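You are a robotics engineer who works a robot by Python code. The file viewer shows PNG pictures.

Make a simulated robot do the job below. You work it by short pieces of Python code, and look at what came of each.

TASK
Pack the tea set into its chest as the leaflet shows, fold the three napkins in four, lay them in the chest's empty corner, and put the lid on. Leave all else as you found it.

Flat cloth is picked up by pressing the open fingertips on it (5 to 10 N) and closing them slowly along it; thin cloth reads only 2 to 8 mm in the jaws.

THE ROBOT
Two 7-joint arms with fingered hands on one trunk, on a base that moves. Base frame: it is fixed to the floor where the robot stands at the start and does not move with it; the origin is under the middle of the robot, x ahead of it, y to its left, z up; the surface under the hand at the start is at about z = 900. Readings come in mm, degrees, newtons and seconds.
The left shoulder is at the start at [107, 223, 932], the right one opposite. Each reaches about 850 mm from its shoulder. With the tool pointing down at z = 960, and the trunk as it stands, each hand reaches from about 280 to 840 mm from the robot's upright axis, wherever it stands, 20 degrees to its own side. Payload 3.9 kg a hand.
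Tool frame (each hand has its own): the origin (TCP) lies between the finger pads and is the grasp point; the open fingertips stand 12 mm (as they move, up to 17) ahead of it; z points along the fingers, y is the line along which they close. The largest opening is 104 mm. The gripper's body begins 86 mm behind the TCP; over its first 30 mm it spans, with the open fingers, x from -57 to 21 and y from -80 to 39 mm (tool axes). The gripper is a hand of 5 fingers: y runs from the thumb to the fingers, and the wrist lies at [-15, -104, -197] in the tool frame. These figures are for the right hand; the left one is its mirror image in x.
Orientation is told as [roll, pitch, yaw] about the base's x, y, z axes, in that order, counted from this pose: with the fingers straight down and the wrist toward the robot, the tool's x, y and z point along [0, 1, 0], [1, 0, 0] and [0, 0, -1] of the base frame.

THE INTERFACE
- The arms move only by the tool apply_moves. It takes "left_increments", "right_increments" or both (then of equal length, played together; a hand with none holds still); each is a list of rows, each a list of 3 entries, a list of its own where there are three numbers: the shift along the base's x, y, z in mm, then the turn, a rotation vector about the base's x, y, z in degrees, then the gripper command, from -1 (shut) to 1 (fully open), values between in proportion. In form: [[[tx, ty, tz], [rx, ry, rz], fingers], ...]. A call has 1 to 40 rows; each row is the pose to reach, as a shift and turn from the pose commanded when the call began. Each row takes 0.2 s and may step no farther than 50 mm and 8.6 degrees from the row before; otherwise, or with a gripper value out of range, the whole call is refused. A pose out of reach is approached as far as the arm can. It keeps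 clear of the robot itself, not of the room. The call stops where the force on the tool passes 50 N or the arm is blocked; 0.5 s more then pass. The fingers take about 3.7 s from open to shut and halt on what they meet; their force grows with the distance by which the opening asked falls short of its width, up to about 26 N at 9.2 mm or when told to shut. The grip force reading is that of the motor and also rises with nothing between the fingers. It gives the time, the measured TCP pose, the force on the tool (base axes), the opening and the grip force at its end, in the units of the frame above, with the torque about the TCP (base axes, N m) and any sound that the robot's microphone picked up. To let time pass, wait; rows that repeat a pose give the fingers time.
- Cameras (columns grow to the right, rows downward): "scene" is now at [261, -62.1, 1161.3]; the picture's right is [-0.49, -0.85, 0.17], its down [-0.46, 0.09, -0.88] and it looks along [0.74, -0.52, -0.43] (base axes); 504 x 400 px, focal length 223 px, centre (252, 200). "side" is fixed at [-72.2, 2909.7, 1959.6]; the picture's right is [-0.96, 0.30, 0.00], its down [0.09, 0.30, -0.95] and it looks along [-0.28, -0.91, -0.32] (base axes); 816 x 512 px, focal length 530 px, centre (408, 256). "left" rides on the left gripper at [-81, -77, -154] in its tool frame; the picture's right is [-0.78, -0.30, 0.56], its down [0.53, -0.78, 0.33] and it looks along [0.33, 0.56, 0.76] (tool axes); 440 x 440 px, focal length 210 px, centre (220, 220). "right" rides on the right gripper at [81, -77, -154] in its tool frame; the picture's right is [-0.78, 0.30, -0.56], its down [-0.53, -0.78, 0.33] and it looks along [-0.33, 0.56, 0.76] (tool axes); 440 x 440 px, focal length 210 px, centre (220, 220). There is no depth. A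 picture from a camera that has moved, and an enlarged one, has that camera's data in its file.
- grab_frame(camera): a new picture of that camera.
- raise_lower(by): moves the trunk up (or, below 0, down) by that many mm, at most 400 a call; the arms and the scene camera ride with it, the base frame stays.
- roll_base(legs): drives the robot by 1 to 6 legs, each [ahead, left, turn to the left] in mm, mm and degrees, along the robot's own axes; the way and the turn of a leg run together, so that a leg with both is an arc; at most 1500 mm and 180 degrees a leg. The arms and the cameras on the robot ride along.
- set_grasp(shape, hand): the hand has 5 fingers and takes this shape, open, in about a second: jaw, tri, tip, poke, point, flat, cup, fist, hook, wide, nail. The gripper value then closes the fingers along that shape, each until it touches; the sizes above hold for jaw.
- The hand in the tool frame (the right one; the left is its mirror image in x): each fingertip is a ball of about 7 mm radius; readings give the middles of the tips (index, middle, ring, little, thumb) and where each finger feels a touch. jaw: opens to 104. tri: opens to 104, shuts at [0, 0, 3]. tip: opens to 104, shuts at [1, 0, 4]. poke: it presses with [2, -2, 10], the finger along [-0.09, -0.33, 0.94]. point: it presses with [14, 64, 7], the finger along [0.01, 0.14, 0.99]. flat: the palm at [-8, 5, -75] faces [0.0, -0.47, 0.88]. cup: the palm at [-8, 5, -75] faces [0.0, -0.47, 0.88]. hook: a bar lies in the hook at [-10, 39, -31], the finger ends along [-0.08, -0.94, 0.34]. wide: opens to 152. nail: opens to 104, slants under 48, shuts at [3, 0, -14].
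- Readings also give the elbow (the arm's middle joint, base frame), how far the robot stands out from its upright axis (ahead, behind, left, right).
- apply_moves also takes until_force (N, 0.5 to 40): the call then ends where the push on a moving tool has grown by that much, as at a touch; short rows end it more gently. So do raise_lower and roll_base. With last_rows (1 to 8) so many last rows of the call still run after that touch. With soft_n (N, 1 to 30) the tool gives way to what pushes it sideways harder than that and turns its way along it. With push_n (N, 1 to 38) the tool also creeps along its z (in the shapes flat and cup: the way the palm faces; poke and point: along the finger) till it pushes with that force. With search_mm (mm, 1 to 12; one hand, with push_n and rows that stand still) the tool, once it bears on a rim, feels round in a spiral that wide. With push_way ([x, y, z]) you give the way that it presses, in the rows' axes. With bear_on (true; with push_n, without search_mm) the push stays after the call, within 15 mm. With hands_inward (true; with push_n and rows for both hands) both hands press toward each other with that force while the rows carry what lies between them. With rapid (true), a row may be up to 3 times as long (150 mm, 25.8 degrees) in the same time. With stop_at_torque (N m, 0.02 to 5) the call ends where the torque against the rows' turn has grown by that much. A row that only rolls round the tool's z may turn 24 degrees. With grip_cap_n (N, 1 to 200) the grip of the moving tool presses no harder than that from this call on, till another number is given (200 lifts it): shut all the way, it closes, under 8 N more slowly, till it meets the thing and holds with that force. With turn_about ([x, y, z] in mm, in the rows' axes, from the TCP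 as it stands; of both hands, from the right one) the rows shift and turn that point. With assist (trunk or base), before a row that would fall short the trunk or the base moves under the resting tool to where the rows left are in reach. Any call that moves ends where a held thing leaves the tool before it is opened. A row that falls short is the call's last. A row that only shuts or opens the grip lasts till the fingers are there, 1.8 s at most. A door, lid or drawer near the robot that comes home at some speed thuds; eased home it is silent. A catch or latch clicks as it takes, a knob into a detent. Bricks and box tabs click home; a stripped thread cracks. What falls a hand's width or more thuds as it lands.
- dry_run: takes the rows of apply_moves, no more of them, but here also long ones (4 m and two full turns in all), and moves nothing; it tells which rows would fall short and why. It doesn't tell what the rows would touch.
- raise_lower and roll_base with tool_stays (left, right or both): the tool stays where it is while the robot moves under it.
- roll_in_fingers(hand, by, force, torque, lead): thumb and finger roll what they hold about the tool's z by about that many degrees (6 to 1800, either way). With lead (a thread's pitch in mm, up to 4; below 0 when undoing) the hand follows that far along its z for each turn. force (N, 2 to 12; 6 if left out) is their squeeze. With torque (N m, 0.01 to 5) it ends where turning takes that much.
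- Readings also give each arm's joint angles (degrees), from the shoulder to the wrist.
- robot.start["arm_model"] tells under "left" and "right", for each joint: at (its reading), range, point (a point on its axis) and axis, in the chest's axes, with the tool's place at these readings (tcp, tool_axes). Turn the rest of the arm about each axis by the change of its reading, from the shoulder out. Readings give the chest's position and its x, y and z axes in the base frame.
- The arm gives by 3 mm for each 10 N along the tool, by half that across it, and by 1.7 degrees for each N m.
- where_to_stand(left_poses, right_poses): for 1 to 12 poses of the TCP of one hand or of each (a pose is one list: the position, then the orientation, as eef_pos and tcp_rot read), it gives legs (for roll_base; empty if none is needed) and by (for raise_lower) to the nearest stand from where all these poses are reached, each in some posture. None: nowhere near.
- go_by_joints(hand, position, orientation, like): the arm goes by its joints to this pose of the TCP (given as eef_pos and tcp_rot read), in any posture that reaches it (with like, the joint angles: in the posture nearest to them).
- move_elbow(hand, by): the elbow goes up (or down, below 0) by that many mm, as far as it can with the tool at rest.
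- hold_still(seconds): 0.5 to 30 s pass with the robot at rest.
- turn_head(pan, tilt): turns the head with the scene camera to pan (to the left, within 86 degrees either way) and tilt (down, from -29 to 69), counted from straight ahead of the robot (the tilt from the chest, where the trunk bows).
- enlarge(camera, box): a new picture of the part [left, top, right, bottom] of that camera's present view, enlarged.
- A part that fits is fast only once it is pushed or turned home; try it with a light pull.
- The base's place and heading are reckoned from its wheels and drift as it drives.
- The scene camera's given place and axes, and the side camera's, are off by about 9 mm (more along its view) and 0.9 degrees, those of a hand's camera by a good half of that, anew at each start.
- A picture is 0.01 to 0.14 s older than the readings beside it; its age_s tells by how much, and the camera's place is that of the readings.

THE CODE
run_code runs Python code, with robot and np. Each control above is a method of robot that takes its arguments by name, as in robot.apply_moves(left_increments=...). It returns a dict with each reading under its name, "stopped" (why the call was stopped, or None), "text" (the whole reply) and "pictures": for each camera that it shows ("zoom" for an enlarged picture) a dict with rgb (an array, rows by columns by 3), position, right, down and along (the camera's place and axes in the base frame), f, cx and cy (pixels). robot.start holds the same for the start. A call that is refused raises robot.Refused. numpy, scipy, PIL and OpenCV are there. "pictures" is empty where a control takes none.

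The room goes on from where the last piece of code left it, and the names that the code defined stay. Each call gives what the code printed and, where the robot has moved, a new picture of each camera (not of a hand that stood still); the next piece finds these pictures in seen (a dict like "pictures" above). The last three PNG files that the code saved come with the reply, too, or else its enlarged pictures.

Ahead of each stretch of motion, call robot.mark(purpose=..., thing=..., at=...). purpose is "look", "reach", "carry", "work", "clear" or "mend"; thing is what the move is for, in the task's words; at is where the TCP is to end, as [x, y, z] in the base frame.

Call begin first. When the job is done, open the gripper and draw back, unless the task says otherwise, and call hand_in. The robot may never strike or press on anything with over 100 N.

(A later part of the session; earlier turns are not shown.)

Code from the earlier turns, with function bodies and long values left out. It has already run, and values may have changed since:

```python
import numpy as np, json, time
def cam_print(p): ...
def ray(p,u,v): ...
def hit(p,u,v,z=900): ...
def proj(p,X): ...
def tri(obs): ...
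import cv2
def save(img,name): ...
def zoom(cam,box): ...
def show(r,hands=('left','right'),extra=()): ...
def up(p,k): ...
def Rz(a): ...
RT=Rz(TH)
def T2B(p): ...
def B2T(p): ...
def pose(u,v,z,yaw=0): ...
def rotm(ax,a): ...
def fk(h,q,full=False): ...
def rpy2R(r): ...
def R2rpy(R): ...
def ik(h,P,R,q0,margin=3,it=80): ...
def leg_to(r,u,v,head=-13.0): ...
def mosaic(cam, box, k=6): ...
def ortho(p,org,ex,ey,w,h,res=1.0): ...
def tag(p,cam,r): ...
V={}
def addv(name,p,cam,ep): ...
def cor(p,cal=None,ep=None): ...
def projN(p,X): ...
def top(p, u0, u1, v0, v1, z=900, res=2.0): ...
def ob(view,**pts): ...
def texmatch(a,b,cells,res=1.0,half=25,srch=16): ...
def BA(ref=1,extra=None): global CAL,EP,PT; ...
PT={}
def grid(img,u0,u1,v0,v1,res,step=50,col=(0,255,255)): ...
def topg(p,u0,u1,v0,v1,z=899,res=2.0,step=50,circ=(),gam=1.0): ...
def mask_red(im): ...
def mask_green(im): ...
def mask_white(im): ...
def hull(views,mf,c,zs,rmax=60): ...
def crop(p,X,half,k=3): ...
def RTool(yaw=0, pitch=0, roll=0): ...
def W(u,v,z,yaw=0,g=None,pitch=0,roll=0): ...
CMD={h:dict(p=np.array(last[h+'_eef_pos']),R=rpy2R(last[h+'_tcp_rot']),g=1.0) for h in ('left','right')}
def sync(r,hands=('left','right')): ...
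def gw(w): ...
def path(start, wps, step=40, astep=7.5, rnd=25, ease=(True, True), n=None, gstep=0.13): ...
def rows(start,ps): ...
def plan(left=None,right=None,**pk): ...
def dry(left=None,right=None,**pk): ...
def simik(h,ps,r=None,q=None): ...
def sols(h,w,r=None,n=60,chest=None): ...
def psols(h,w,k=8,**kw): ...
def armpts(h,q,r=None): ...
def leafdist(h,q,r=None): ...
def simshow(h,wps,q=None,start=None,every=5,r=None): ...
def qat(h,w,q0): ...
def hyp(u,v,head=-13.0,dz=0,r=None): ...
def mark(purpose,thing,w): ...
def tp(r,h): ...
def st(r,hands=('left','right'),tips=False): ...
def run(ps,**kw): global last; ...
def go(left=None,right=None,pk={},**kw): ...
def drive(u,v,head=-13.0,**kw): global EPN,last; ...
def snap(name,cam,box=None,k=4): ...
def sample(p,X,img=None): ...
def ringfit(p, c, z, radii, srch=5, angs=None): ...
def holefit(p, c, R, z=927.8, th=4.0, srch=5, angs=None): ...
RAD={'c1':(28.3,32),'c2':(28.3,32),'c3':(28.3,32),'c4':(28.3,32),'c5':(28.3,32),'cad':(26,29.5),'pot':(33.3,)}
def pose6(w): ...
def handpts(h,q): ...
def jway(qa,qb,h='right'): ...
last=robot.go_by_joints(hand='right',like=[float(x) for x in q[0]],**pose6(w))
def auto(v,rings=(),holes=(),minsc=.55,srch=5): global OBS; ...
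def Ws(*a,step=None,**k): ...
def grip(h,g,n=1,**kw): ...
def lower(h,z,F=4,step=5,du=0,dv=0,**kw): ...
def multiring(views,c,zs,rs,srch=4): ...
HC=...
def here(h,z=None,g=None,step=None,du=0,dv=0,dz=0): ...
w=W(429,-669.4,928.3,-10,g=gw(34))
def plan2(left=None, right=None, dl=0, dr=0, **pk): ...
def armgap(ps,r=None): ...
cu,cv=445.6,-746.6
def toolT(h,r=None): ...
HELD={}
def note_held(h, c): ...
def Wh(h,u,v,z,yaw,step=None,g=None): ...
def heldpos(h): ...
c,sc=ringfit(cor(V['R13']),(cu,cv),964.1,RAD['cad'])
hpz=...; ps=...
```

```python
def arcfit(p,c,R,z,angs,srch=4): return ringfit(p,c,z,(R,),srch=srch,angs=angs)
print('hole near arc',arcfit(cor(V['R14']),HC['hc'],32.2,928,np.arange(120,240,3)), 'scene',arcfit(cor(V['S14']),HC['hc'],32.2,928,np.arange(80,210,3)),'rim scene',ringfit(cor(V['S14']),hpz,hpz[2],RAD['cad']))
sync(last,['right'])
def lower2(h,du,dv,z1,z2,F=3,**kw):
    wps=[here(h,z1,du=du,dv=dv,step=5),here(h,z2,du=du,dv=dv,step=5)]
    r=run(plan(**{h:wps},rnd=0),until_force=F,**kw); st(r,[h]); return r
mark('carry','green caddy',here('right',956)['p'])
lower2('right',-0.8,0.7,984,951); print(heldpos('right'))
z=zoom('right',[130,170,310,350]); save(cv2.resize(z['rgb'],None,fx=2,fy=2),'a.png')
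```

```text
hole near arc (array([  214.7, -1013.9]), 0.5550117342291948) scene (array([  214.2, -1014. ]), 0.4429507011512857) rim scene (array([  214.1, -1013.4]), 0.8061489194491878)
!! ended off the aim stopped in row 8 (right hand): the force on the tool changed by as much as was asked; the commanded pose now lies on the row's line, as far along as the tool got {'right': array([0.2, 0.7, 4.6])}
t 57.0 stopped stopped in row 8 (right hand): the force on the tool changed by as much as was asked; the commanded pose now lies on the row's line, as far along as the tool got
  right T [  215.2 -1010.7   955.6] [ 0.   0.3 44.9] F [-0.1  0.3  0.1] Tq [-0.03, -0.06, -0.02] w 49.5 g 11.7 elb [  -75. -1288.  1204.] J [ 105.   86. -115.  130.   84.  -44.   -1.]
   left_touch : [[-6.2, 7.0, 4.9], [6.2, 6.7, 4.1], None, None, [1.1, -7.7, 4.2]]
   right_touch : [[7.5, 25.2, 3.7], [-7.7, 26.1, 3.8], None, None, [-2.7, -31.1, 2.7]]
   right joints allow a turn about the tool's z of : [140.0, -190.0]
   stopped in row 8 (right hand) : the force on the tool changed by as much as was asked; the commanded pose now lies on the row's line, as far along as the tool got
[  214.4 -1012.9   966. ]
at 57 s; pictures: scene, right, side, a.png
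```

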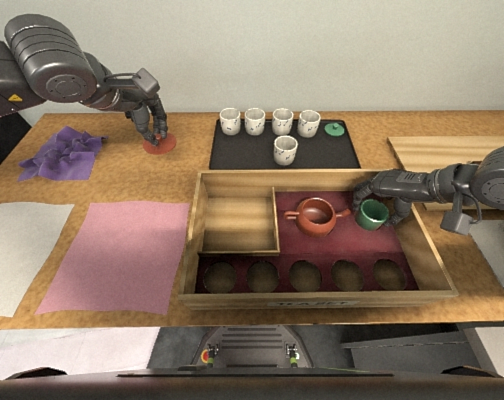

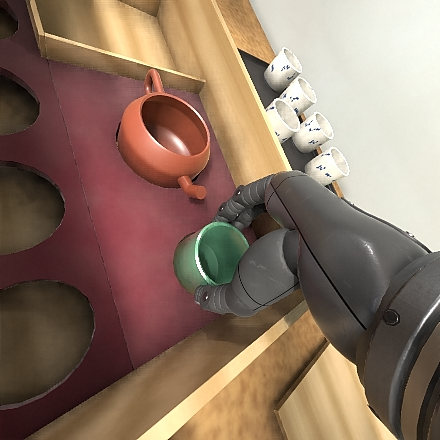

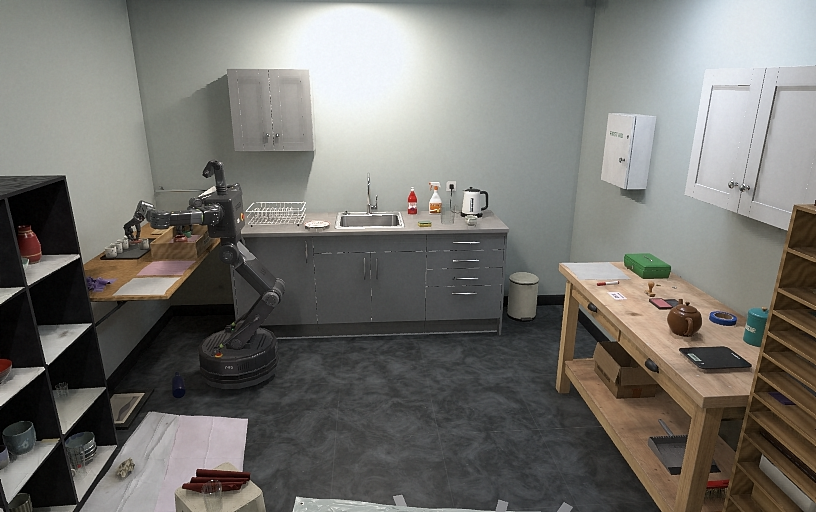

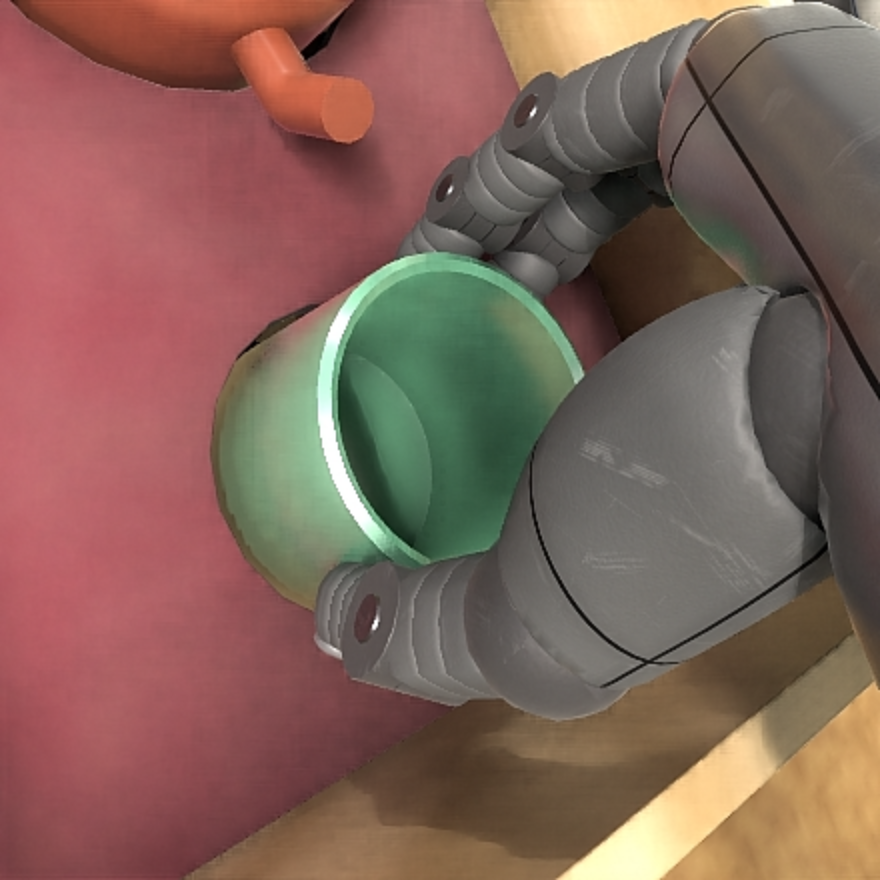

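```python
mark('clear','green caddy',here('right',1030)['p'])
grip('right',gw(70)); 
snap('L15','left',[150,180,330,360],5); t,_=tp(last,'left'); c,sc=ringfit(cor(V['L15']),t[:2],t[2]-15,(37,),angs=np.arange(-160,10,3)); print('red lid',t,c,sc)
note_held('left',[*c,t[2]-15])
sync(last)
gl=(563.0,-1014.4)
wr=[here('right',1035,step=30),W(330,-1015,1060,30,g=gw(50)),W(*gl,1000,10,g=gw(40)),Ws(*gl,928.3,10,step=18)]
wl=[Wh('left',260,-760,1050,-25),Wh('left',212.3,-885.4,1030,-35),Wh('left',212.3,-885.4,986,-35,step=18)]
ps=plan2(left=wl,right=wr,dl=5)
if armgap(ps)>25:
    mark('reach','caddy lid',wr[-1]); run(ps); st(last,tips=True)
    snap('R16','right',[130,170,310,350],5); snap('L16','left',[150,180,330,360],5); save(np.hstack([V['L16']['rgb'],V['R16']['rgb']]),'a.png')
    snap('S16','scene',[260,150,420,290],6); save(V['S16']['rgb'],'b.png')
    x=heldpos('left'); print('red lid',x,ringfit(cor(V['L16']),x,x[2],(37,),angs=np.arange(-180,-20,3)),ringfit(cor(V['S16']),x,x[2],(37,)))
    print('pot',ringfit(cor(V['L16']),(212.3,-885.4),967.2,(33.3,),angs=np.arange(130,250,3)),'green',ringfit(cor(V['R16']),gl,913,(31.5,),angs=np.arange(30,190,3)))
```

```text
red lid [ 349.  -531.8 1060.9] [ 347.2 -531.5] 0.27396670770432524
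held at [-0.  -1.8 15. ]
arm gap 73 {'left': 'err 0.4 leaf 356', 'right': 'err 0.3 leaf 120'}
t 63.7 stopped None
  left T [ 215.1 -884.8 1000.4] [ -0.2   0.1 -35. ] F [-0.2  0.1 -0.4] Tq [-0.01, -0.02, 0.01] w 10.1 g 10.0 elb [ 209. -520. 1244.] J [  99.    3.  -97.  112. -122.   72.  -98.]
    tips [[-9.8, 10.4, 4.4], [8.7, 10.3, 2.8], [24.6, -4.3, -66.1], [37.7, -4.8, -70.2], [0.8, -13.6, 2.5]]
  right T [  562.8 -1013.8   927.4] [-0.1 -0.1 10.4] F [-0.1  0.3 -0.4] Tq [-0.05, -0.04, -0.02] w 41.5 g 0.1 elb [  172. -1116.  1192.] J [  90.   31. -106.   50.   93.  -40.   11.]
    tips [[8.2, 27.1, 3.2], [-8.9, 27.2, 3.7], [-25.3, -6.4, -56.1], [-36.4, -7.9, -61.8], [0.3, -28.2, 3.1]]
   left_touch : [[-6.9, 7.0, 3.5], [6.0, 6.7, 3.6], None, None, [1.1, -8.8, 2.5]]
   left joints allow a turn about the tool's z of : [50.0, -90.0]
   right joints allow a turn about the tool's z of : [70.0, -30.0]
red lid [ 213.6 -883.8  985.4] (array([ 214. , -884.5]), 0.4224545727696181) (array([ 212.6, -883.8]), 0.3639195349516615)
pot (array([ 212.9, -884.6]), 0.577924388836693) green (array([  561.5, -1014.8]), 0.4899044035336723)
at 64 s; pictures: scene, right, left, side, a.png, b.png
```

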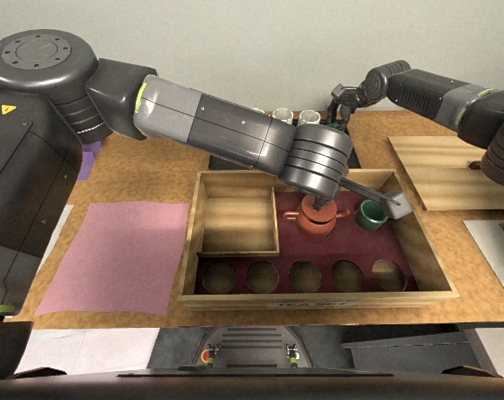

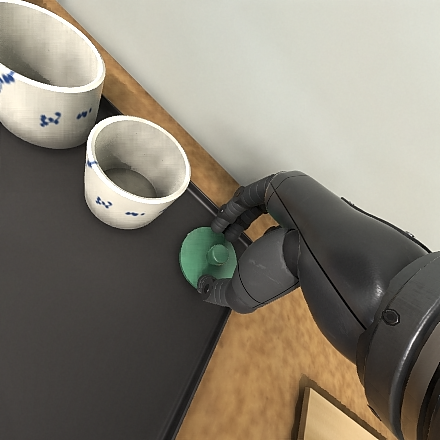

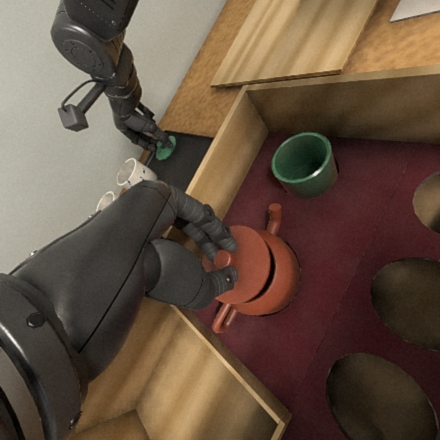

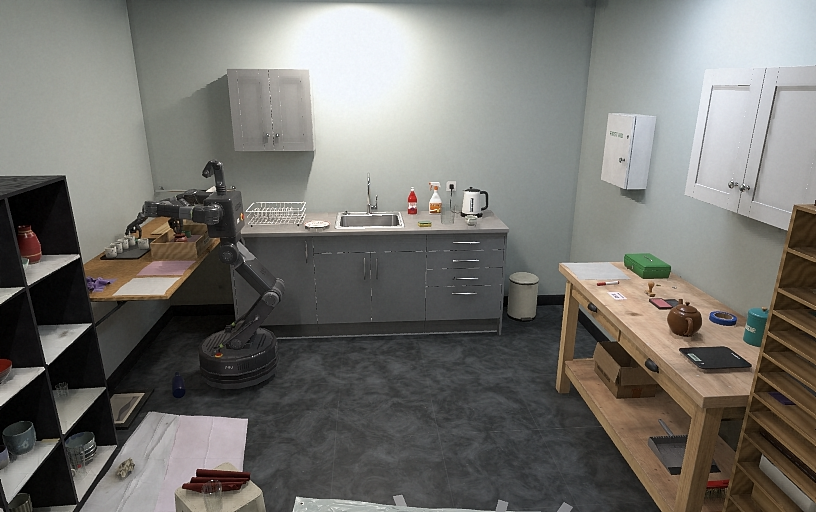

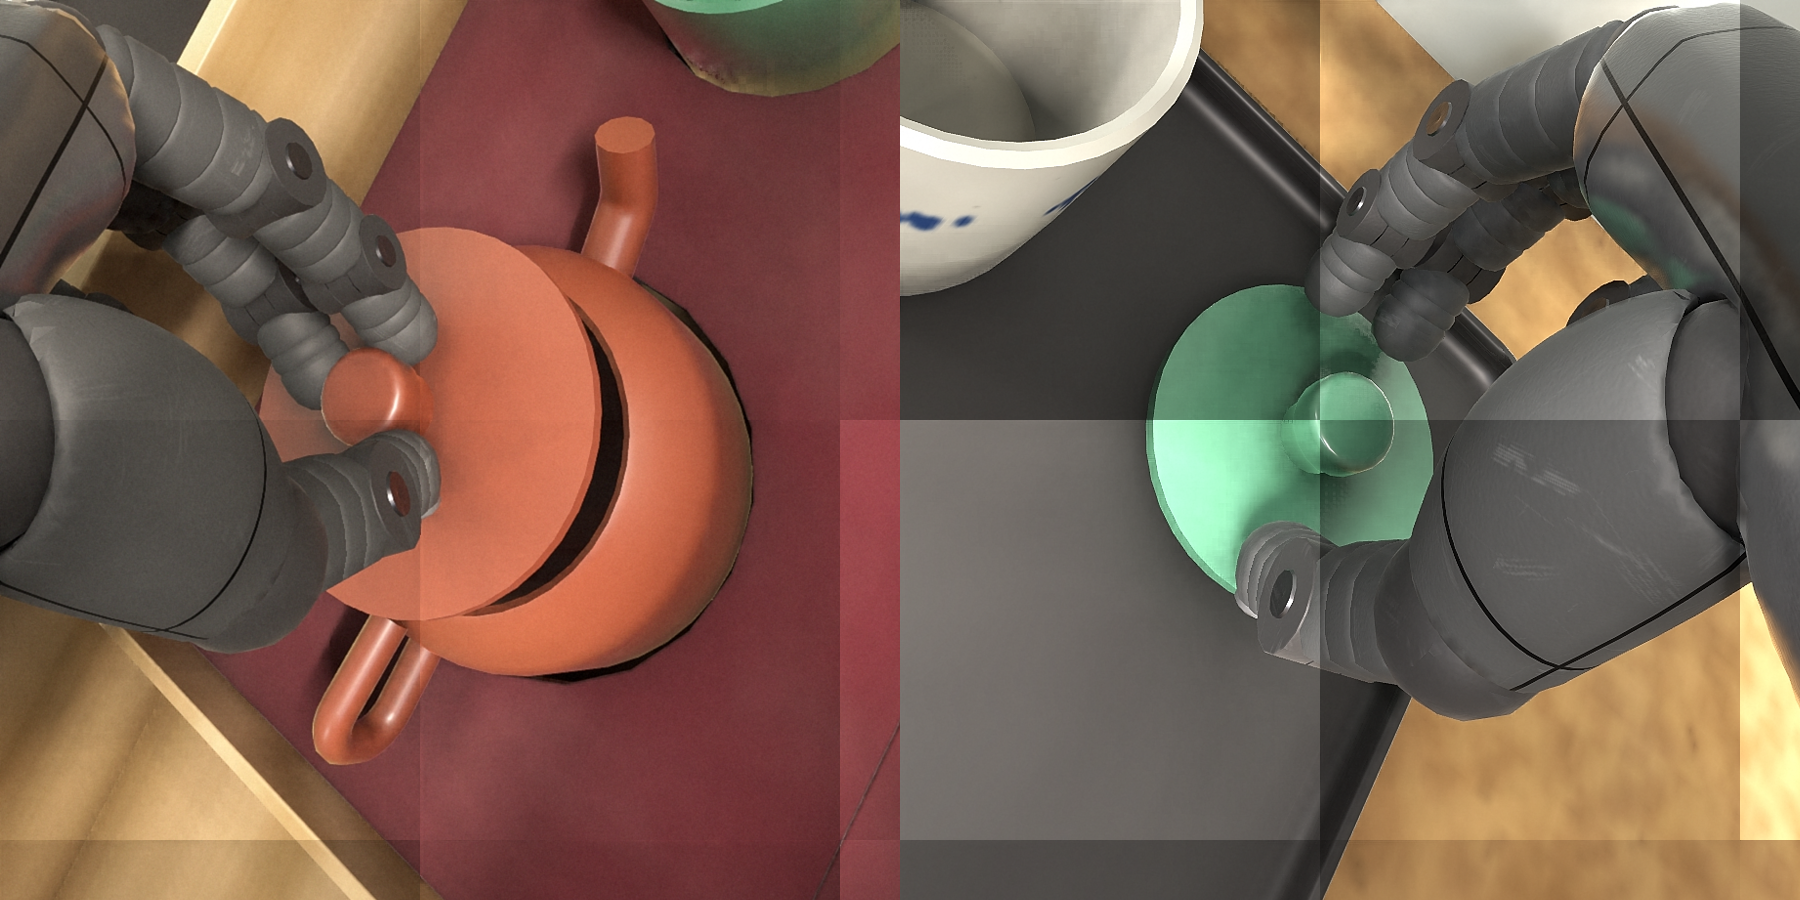

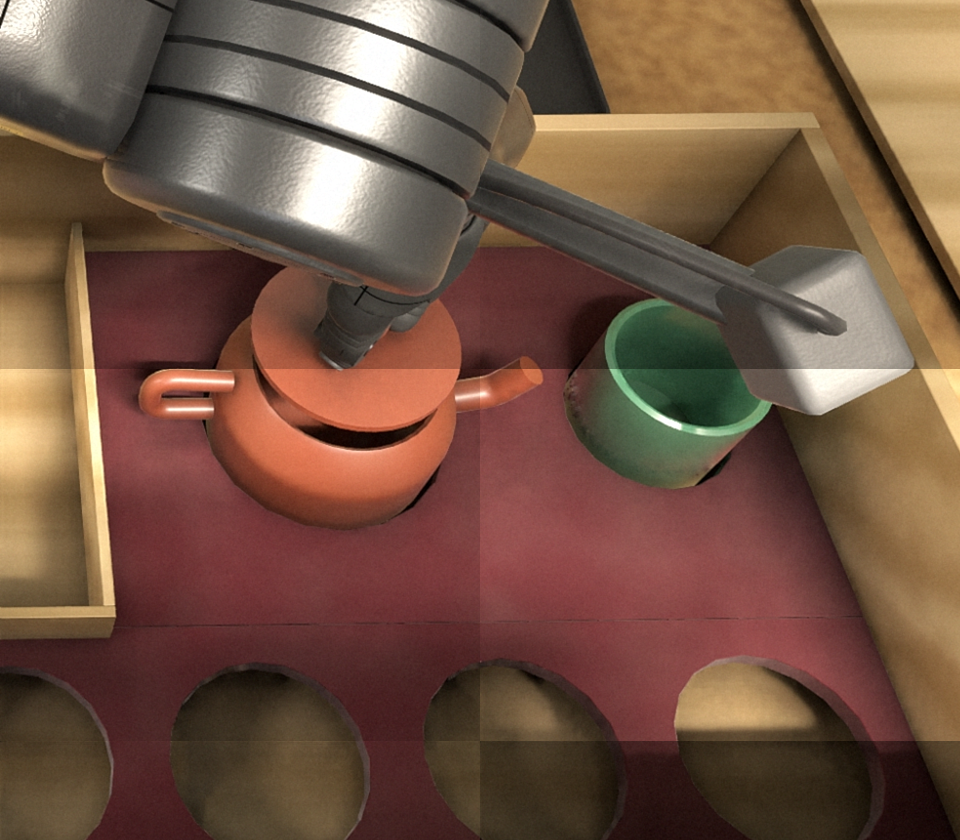

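```python
sync(last)
mark('carry','teapot lid',here('left',985)['p'])
lower2('left',-1.0,-0.4,996,981,F=3); print(heldpos('left'))
mark('reach','caddy lid',CMD['right'])
w=W(562.4,-1014.5,928,10,g=gw(34)); run({'right':[w,dict(w,g=gw(4))]},grip_cap_n=10); st(last,['right'],True)
snap('R17','right',[130,170,310,350],5); snap('L17','left',[150,180,330,360],5); save(np.hstack([V['L17']['rgb'],V['R17']['rgb']]),'a.png')
snap('S17','scene',[280,175,360,250],6); save(cv2.resize(V['S17']['rgb'],None,fx=2,fy=2,interpolation=cv2.INTER_CUBIC),'b.png')
```

```text
!! ended off the aim stopped in row 4 (left hand): the force on the tool changed by as much as was asked; the commanded pose now lies on the row's line, as far along as the tool got {'left': array([-0.3, -0.6,  4.9])}
t 65.2 stopped stopped in row 4 (left hand): the force on the tool changed by as much as was asked; the commanded pose now lies on the row's line, as far along as the tool got
  left T [ 213.8 -885.8  985.9] [ -0.2   0.1 -35. ] F [0.2 0.  0.7] Tq [-0.01, 0.0, 0.0] w 10.5 g 10.0 elb [ 211. -522. 1236.] J [  98.    3.  -98.  112. -124.   72.  -97.]
   left_touch : [[-5.9, 5.9, 3.0], [5.3, 6.4, 3.1], None, None, [1.2, -9.6, 4.1]]
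   left joints allow a turn about the tool's z of : [50.0, -90.0]
   stopped in row 4 (left hand) : the force on the tool changed by as much as was asked; the commanded pose now lies on the row's line, as far along as the tool got
[ 212.3 -884.8  970.9]
t 67.5 stopped None
  right T [  561.9 -1014.8   928.2] [ 0.  -0.1  9.9] F [-0.2 -0.1 -0.1] Tq [0.0, -0.04, -0.01] w 12.4 g 7.6 elb [  172. -1117.  1193.] J [  91.   31. -106.   50.   93.  -40.   12.]
    tips [[9.8, 10.3, 3.5], [-8.5, 12.8, 4.4], [-24.9, -6.9, -60.8], [-35.7, -7.0, -65.8], [0.2, -15.0, 2.3]]
   left_touch : [[-6.1, 8.3, 3.9], [6.4, 7.5, 3.8], None, None, [0.7, -7.4, 4.5]]
   right_touch : [[4.6, 5.1, 4.1], [-5.6, 7.1, 4.2], None, None, [-1.1, -8.6, 2.8]]
   right joints allow a turn about the tool's z of : [70.0, -30.0]
at 68 s; pictures: scene, right, left, side, a.png, b.png
```

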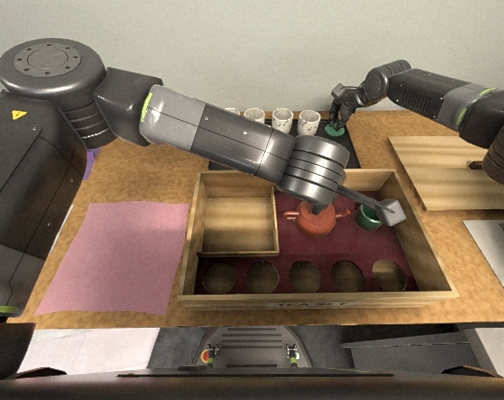

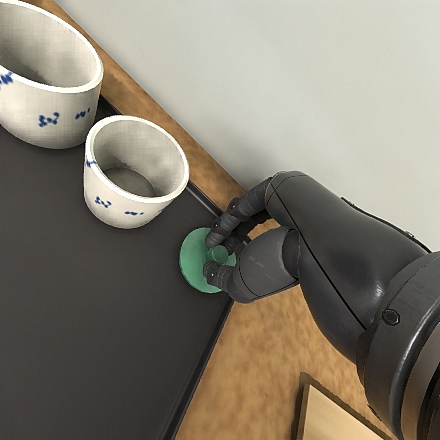

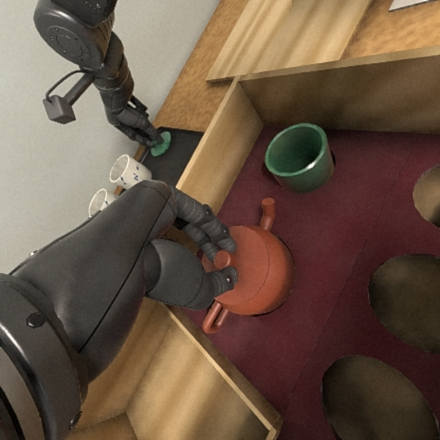

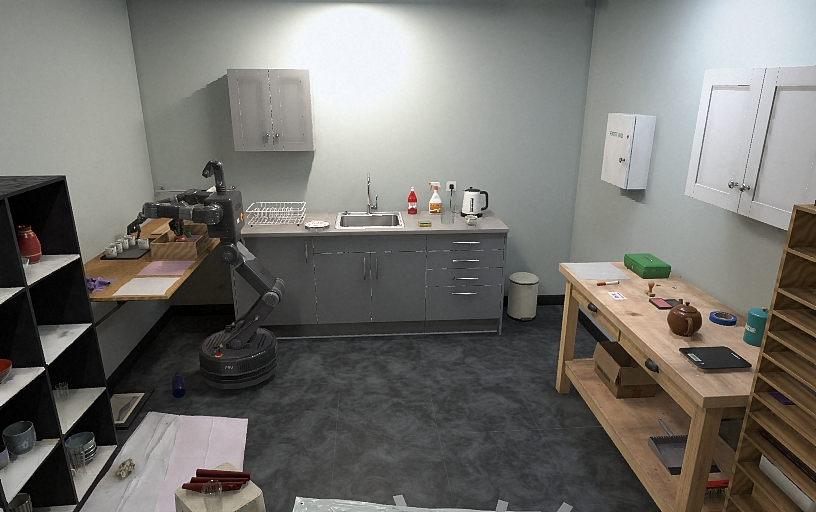

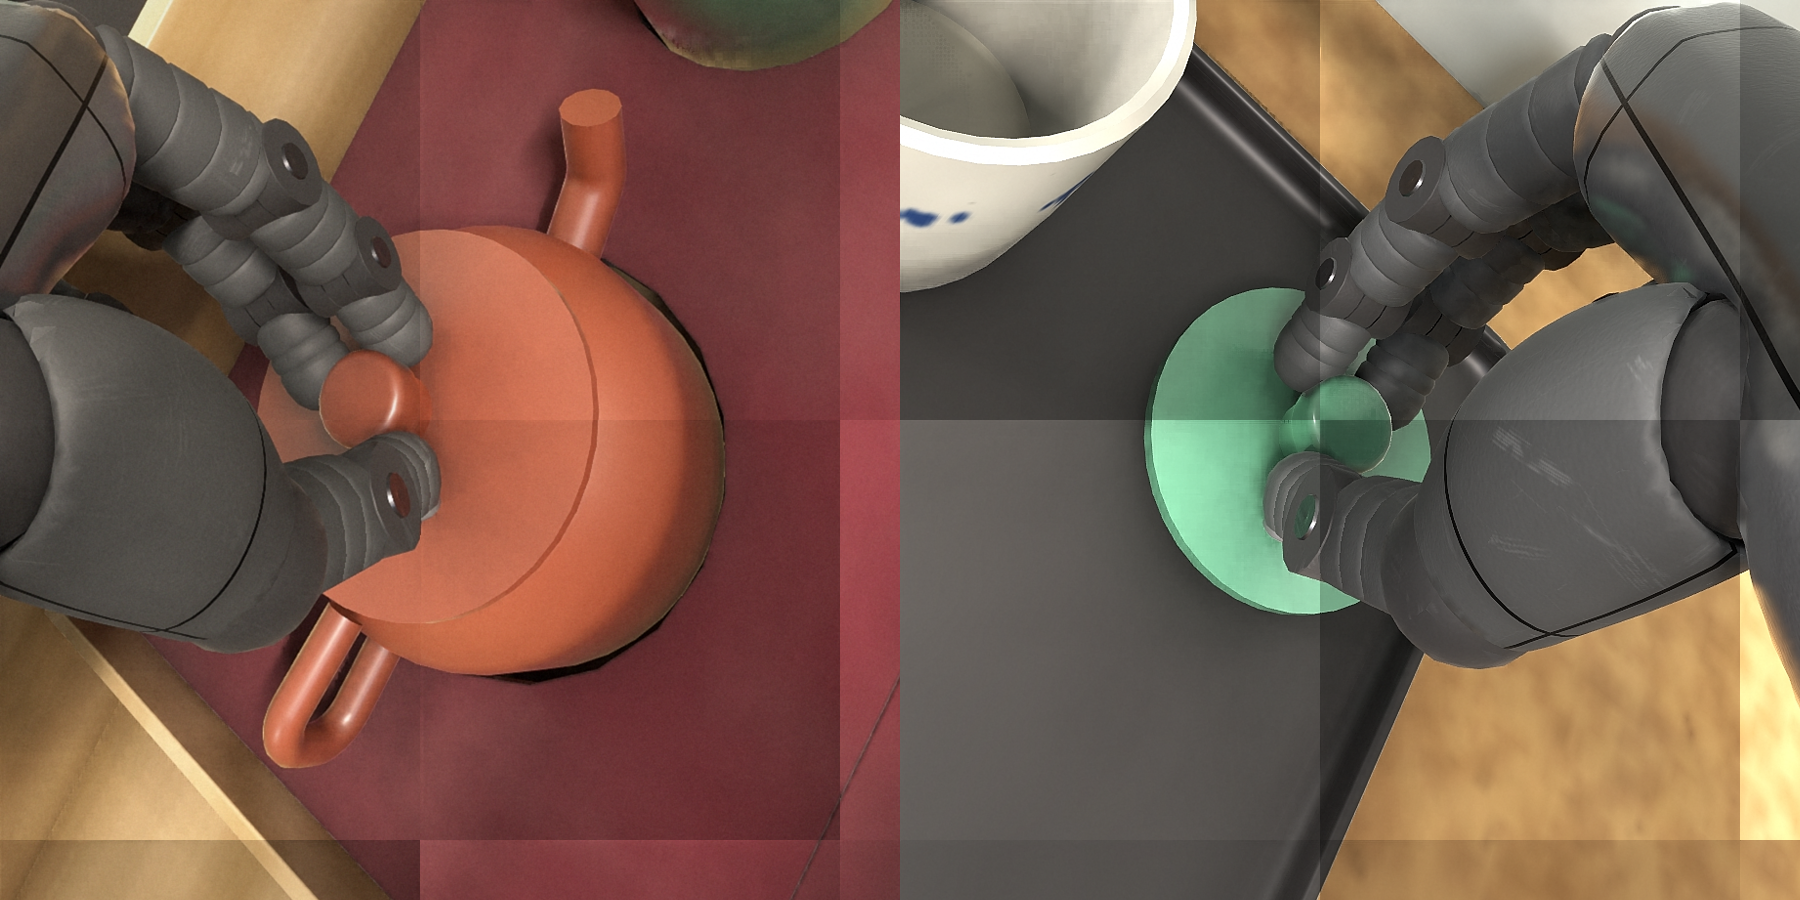

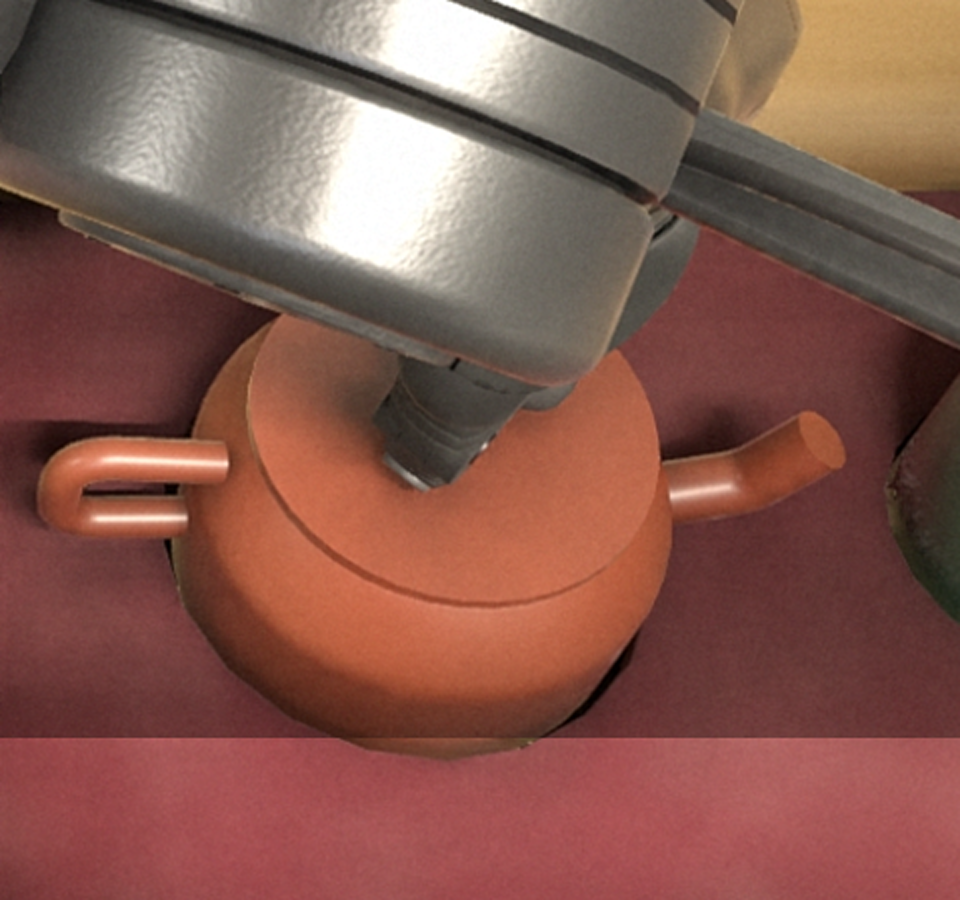

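```python
def dryp(h,wps,n=None):
    ps=path(CMD[h],wps,rnd=0); 
    if len(ps)>40: ps=path(CMD[h],wps,rnd=0,n=40)
    r=robot.dry_run(**{h+'_increments':rows(CMD[h],ps)}); return len(ps),r['text'].split('\n')[0]
for h,hn,yw in (('right','h5',45),('right','h4',58),('left','h3',-58),('left','h4',-58),('left','h2',-58)):
    c=HC[hn]; print(h,hn,dryp(h,[here(h,1070),W(*c,1070,yw),W(*c,962,yw)]))
for h,cn,yw in (('left','c1',-12),('left','c2',-18),('right','c2',15),('right','c3',10),('right','c4',5)):
    c=B2T(PT[cn]); print(h,cn,dryp(h,[here(h,1070),W(c[0]-40,c[1],1050,yw),W(c[0],c[1],1010,yw),W(c[0],c[1],960,yw)]))
ql=np.array(last['left_joint angles']); qr=np.array([100,50,-100,130,60,-60,40.])
for u in (-200,-230,-260):
    for v in (-700,-740,-780,-820):
        H2=hyp(u,v); s=''
        for h,hn,yw,q0 in (('left','h1',-45,ql),('left','h2',-58,ql),('left','h3',-58,ql),('right','h3',58,qr),('right','h4',58,qr),('right','h5',45,qr)):
            o=simik(h,[W(*HC[hn],1070,yw),W(*HC[hn],962,yw)],r=H2,q=q0); s+=' %s %s J4 %3.0f e%2.0f |'%(h[0],hn,max(x[0][3] for x in o),max(x[1] for x in o))
        print(u,v,s)
```

```text
right h5 (19, 'right hand would fall short: row 16, 17, 18, 19 (row 16: joint 4 at its end (1 is at the shoulder); short by 39.0 mm and 3.0 degrees; the last pose is in reach with the trunk moved by -200.0 mm; with assist the robot looks for a place from which the rows are in reach)')
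right h4 (19, 'right hand would fall short: row 15, 16, 17, 18, 19 (row 15: joint 4 at its end (1 is at the shoulder); short by 21.0 mm and 2.0 degrees; the last pose is in reach with the trunk moved by -250.0 mm; with assist the robot looks for a place from which the rows are in reach)')
left h3 (9, 'every row is in reach')
left h4 (9, 'every row is in reach')
left h2 (10, 'left hand would fall short: row 7, 8, 9, 10 (row 7: joint 4 at its end (1 is at the shoulder); short by 10.0 mm and 1.0 degrees; the last pose is in reach with the trunk moved by 50.0 mm; with assist the robot looks for a place from which the rows are in reach)')
left c1 (15, 'every row is in reach')
left c2 (14, 'every row is in reach')
right c2 (13, 'every row is in reach')
right c3 (11, 'every row is in reach')
right c4 (9, 'every row is in reach')
-200 -700  l h1 J4 141 e15 | l h2 J4 133 e 0 | l h3 J4 119 e 0 | r h3 J4 141 e19 | r h4 J4 141 e 2 | r h5 J4 136 e 0 |
-200 -740  l h1 J4 141 e27 | l h2 J4 138 e 0 | l h3 J4 126 e 0 | r h3 J4 141 e19 | r h4 J4 141 e12 | r h5 J4 141 e 1 |
-200 -780  l h1 J4 141 e34 | l h2 J4 141 e 3 | l h3 J4 132 e 0 | r h3 J4 141 e15 | r h4 J4 141 e18 | r h5 J4 141 e15 |
-200 -820  l h1 J4 141 e36 | l h2 J4 141 e14 | l h3 J4 137 e 0 | r h3 J4 141 e 6 | r h4 J4 141 e19 | r h5 J4 141 e26 |
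-230 -700  l h1 J4 140 e 0 | l h2 J4 128 e 0 | l h3 J4 115 e 0 | r h3 J4 141 e 0 | r h4 J4 136 e 0 | r h5 J4 132 e 0 |
-230 -740  l h1 J4 141 e 7 | l h2 J4 133 e 0 | l h3 J4 122 e 0 | r h3 J4 141 e 0 | r h4 J4 139 e 0 | r h5 J4 137 e 0 |
-230 -780  l h1 J4 141 e14 | l h2 J4 137 e 0 | l h3 J4 127 e 0 | r h3 J4 140 e 0 | r h4 J4 140 e 0 | r h5 J4 140 e 0 |
-230 -820  l h1 J4 141 e15 | l h2 J4 139 e 0 | l h3 J4 132 e 0 | r h3 J4 137 e 0 | r h4 J4 141 e 0 | r h5 J4 141 e 7 |
-260 -700  l h1 J4 134 e 0 | l h2 J4 123 e 0 | l h3 J4 111 e 0 | r h3 J4 135 e 0 | r h4 J4 131 e 0 | r h5 J4 127 e 0 |
-260 -740  l h1 J4 137 e 0 | l h2 J4 127 e 0 | l h3 J4 117 e 0 | r h3 J4 135 e 0 | r h4 J4 133 e 0 | r h5 J4 131 e 0 |
-260 -780  l h1 J4 139 e 0 | l h2 J4 131 e 0 | l h3 J4 122 e 0 | r h3 J4 134 e 0 | r h4 J4 134 e 0 | r h5 J4 135 e 0 |
-260 -820  l h1 J4 139 e 0 | l h2 J4 133 e 0 | l h3 J4 127 e 0 | r h3 J4 132 e 0 | r h4 J4 135 e 0 | r h5 J4 137 e 0 |
at 68 s; pictures: scene, side
```

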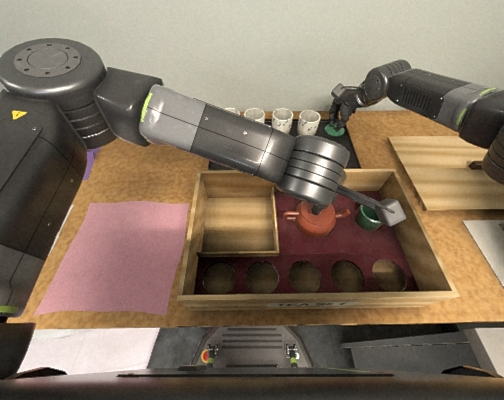

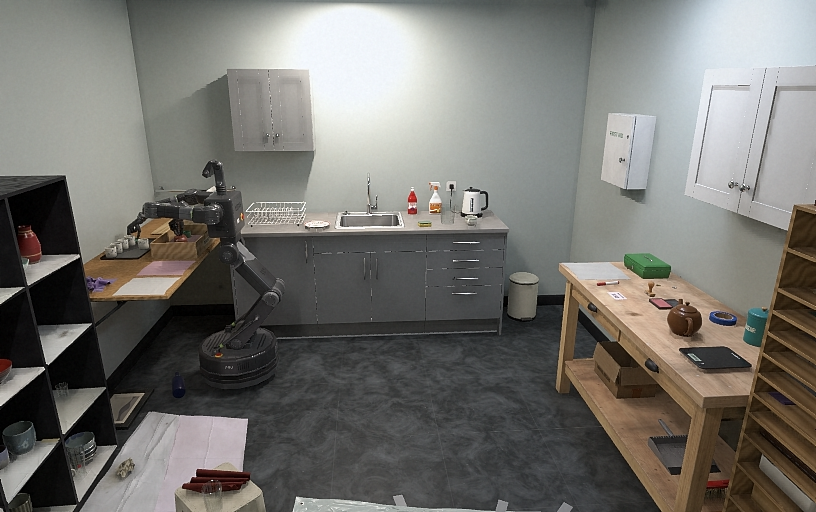

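```python
def toolview(p,P,R,x=0,res=6):
    im=ortho(cor(p),P+R@[x,80,-110],R@[0,-1,0],R@[0,0,1],170,135,res)
    for y in range(-80,81,10):
        for z in range(-110,21,10): cv2.drawMarker(im,(int((80-y)*res),int((z+110)*res)),(0,255,255),cv2.MARKER_CROSS,5,1)
        cv2.putText(im,str(y),(int((80-y)*res)-10,12),0,.4,(0,255,255),1)
    for z in range(-100,21,10): cv2.putText(im,str(z),(2,int((z+110)*res)+4),0,.4,(0,255,255),1)
    return im
P_=T2B([215.8,-1012.1,990]); R_=RT@rpy2R([0,0.3,44.9])
save(toolview(V['S14'],P_,R_),'a.png')
X,e=tri([(cor(V['S14']),608,386),(cor(V['R14']),368,628)]); print('thumb pin',R_.T@(X-P_),e)
X,e=tri([(cor(V['S14']),371,273),(cor(V['R14']),460,191)]); print('index dip pin',R_.T@(X-P_),e)
X,e=tri([(cor(V['S14']),384,229),(cor(V['R14']),541,112)]); print('index pip pin',R_.T@(X-P_),e)
print(ringfit(cor(V['S16']),HC['hc'],966.2,RAD['cad']))
snap('L17b','left',[240,100,360,220],5); print(ringfit(cor(V['L17b']),HC['hc'],966.2,RAD['cad']))
t,_=tp(last,'right'); print(t,ringfit(cor(V['R17']),t[:2],913,(31.5,),angs=np.arange(30,190,3)))
```

```text
thumb pin [  8.4 -43.1 -15.8] [0.04260414767607117, 0.04260414767612616]
index dip pin [ 17.4  36.4 -11.2] [0.10324643895299826, 0.10324643895312964]
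index pip pin [ 19.1  40.9 -34.9] [0.35029121545563074, 0.3502912154555654]
(array([  213.4, -1012. ]), 0.7156459021338074)
(array([  214.7, -1012.9]), 0.7974686813675418)
[  561.9 -1014.8   928.2] (array([  560.6, -1016.2]), 0.4991419558047915)
at 68 s; pictures: a.png
```

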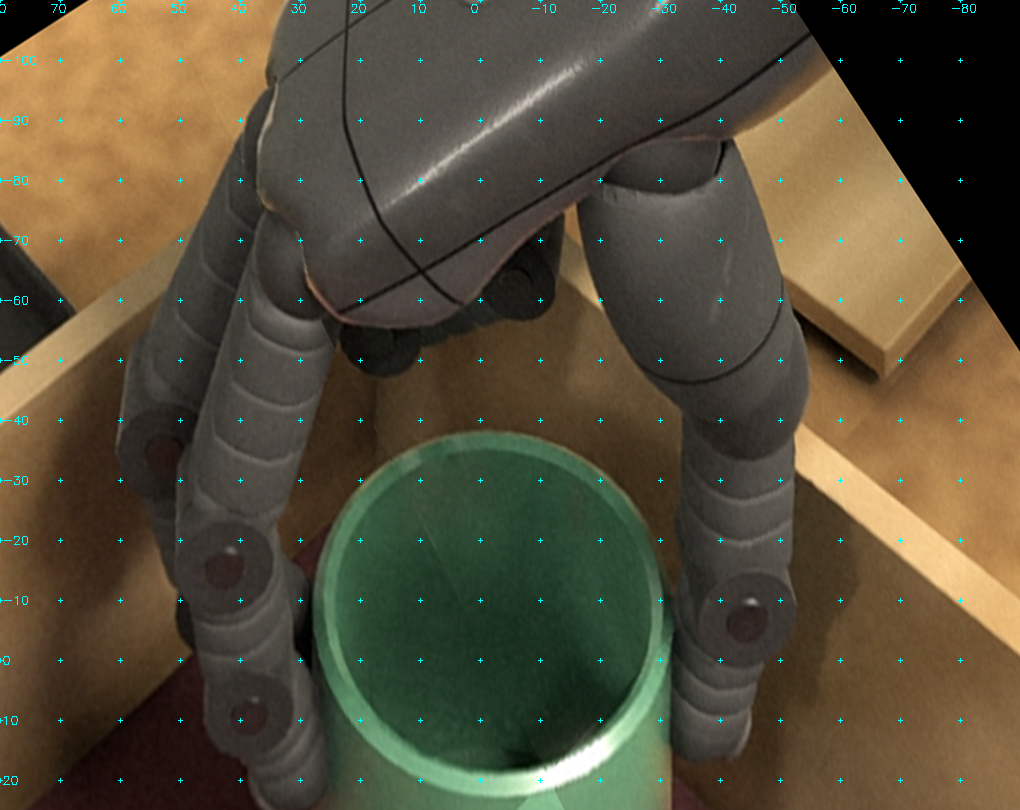

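```python
note_held('right',[560.6,-1016.2,913])
mark('clear','teapot lid',here('left',1040)['p'])
grip('left',gw(36))
sync(last)
c1=B2T(PT['c1'])
wl=[here('left',1030,step=25),W(400,-740,1060,-20,g=gw(84)),W(c1[0]-8,c1[1],1010,-12),Ws(c1[0],c1[1],990,-12,step=20),Ws(c1[0],c1[1],960,-12,step=18)]
cc=(214.2,-1012.7)
wr=[here('right',1000,step=25),Wh('right',400,-1015,1050,25),Wh('right',235,-1013,1045,45),Wh('right',*cc,1020,45),Wh('right',*cc,985,45,step=18)]
ps=plan2(left=wl,right=wr,dr=1)
if armgap(ps)>25:
    mark('carry','caddy lid',wr[-1]); run(ps); st(last,tips=True)
    snap('R18','right',[130,170,310,350],5); snap('L18','left',[150,170,330,350],5); save(np.hstack([V['L18']['rgb'],V['R18']['rgb']]),'a.png')
    snap('S18','scene',[260,150,420,290],6); save(V['S18']['rgb'],'b.png')
    x=heldpos('right'); print('green lid',x,ringfit(cor(V['R18']),x,x[2],(31.5,),angs=np.arange(65,225,3)),ringfit(cor(V['S18']),x,x[2],(31.5,)))
    print('caddy',ringfit(cor(V['R18']),cc,966.2,RAD['cad'],angs=np.arange(120,220,3)),ringfit(cor(V['S18']),cc,966.2,RAD['cad'],angs=np.arange(80,200,3)),'cup',ringfit(cor(V['L18']),c1,966.1,RAD['c1']))
```

```text
held at [-1.1 -1.5 15.2]
arm gap 82 {'left': 'err 0.3 leaf 357', 'right': 'err 0.5 leaf 122'}
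t 73.3 stopped None
  left T [ 569.8 -672.1  960.1] [  0.2   0.  -12.2] F [-0.1  0.1  0.1] Tq [-0.01, -0.01, 0.01] w 84.7 g 0.0 elb [ 210. -480. 1186.] J [  89.   10.  -95.   44. -105.   51. -151.]
    tips [[-9.2, 49.2, 4.1], [9.1, 48.6, 4.4], [24.7, -6.8, -55.3], [35.6, -8.0, -62.1], [0.1, -50.0, 3.0]]
  right T [  214.1 -1010.6  1000.1] [ 0.1  0.1 45. ] F [-0.1 -0.2 -0.5] Tq [0.02, -0.04, 0.0] w 9.8 g 9.9 elb [  -82. -1289.  1205.] J [ 104.   87. -104.  131.   91.  -52.   -1.]
    tips [[9.2, 8.6, 3.9], [-9.6, 10.8, 4.2], [-25.2, -3.7, -66.7], [-36.4, -5.7, -70.2], [0.1, -15.3, 3.0]]
   right_touch : [[5.9, 4.8, 5.0], [-6.4, 6.4, 4.4], None, None, [-0.5, -9.2, 2.8]]
   left joints allow a turn about the tool's z of : [10.0, -50.0]
   right joints allow a turn about the tool's z of : [40.0, -190.0]
green lid [  213.8 -1012.5   984.9] (array([  213. , -1013.4]), 0.5069739349825524) (array([  211.5, -1009.4]), 0.34239601163507916)
caddy (array([  216.1, -1013.8]), 0.9977906005359685) (array([  213.2, -1011.8]), 0.8799237072084034) cup (array([ 570. , -673.1]), 0.6463626789651044)
at 73 s; pictures: scene, right, left, side, a.png, b.png
```

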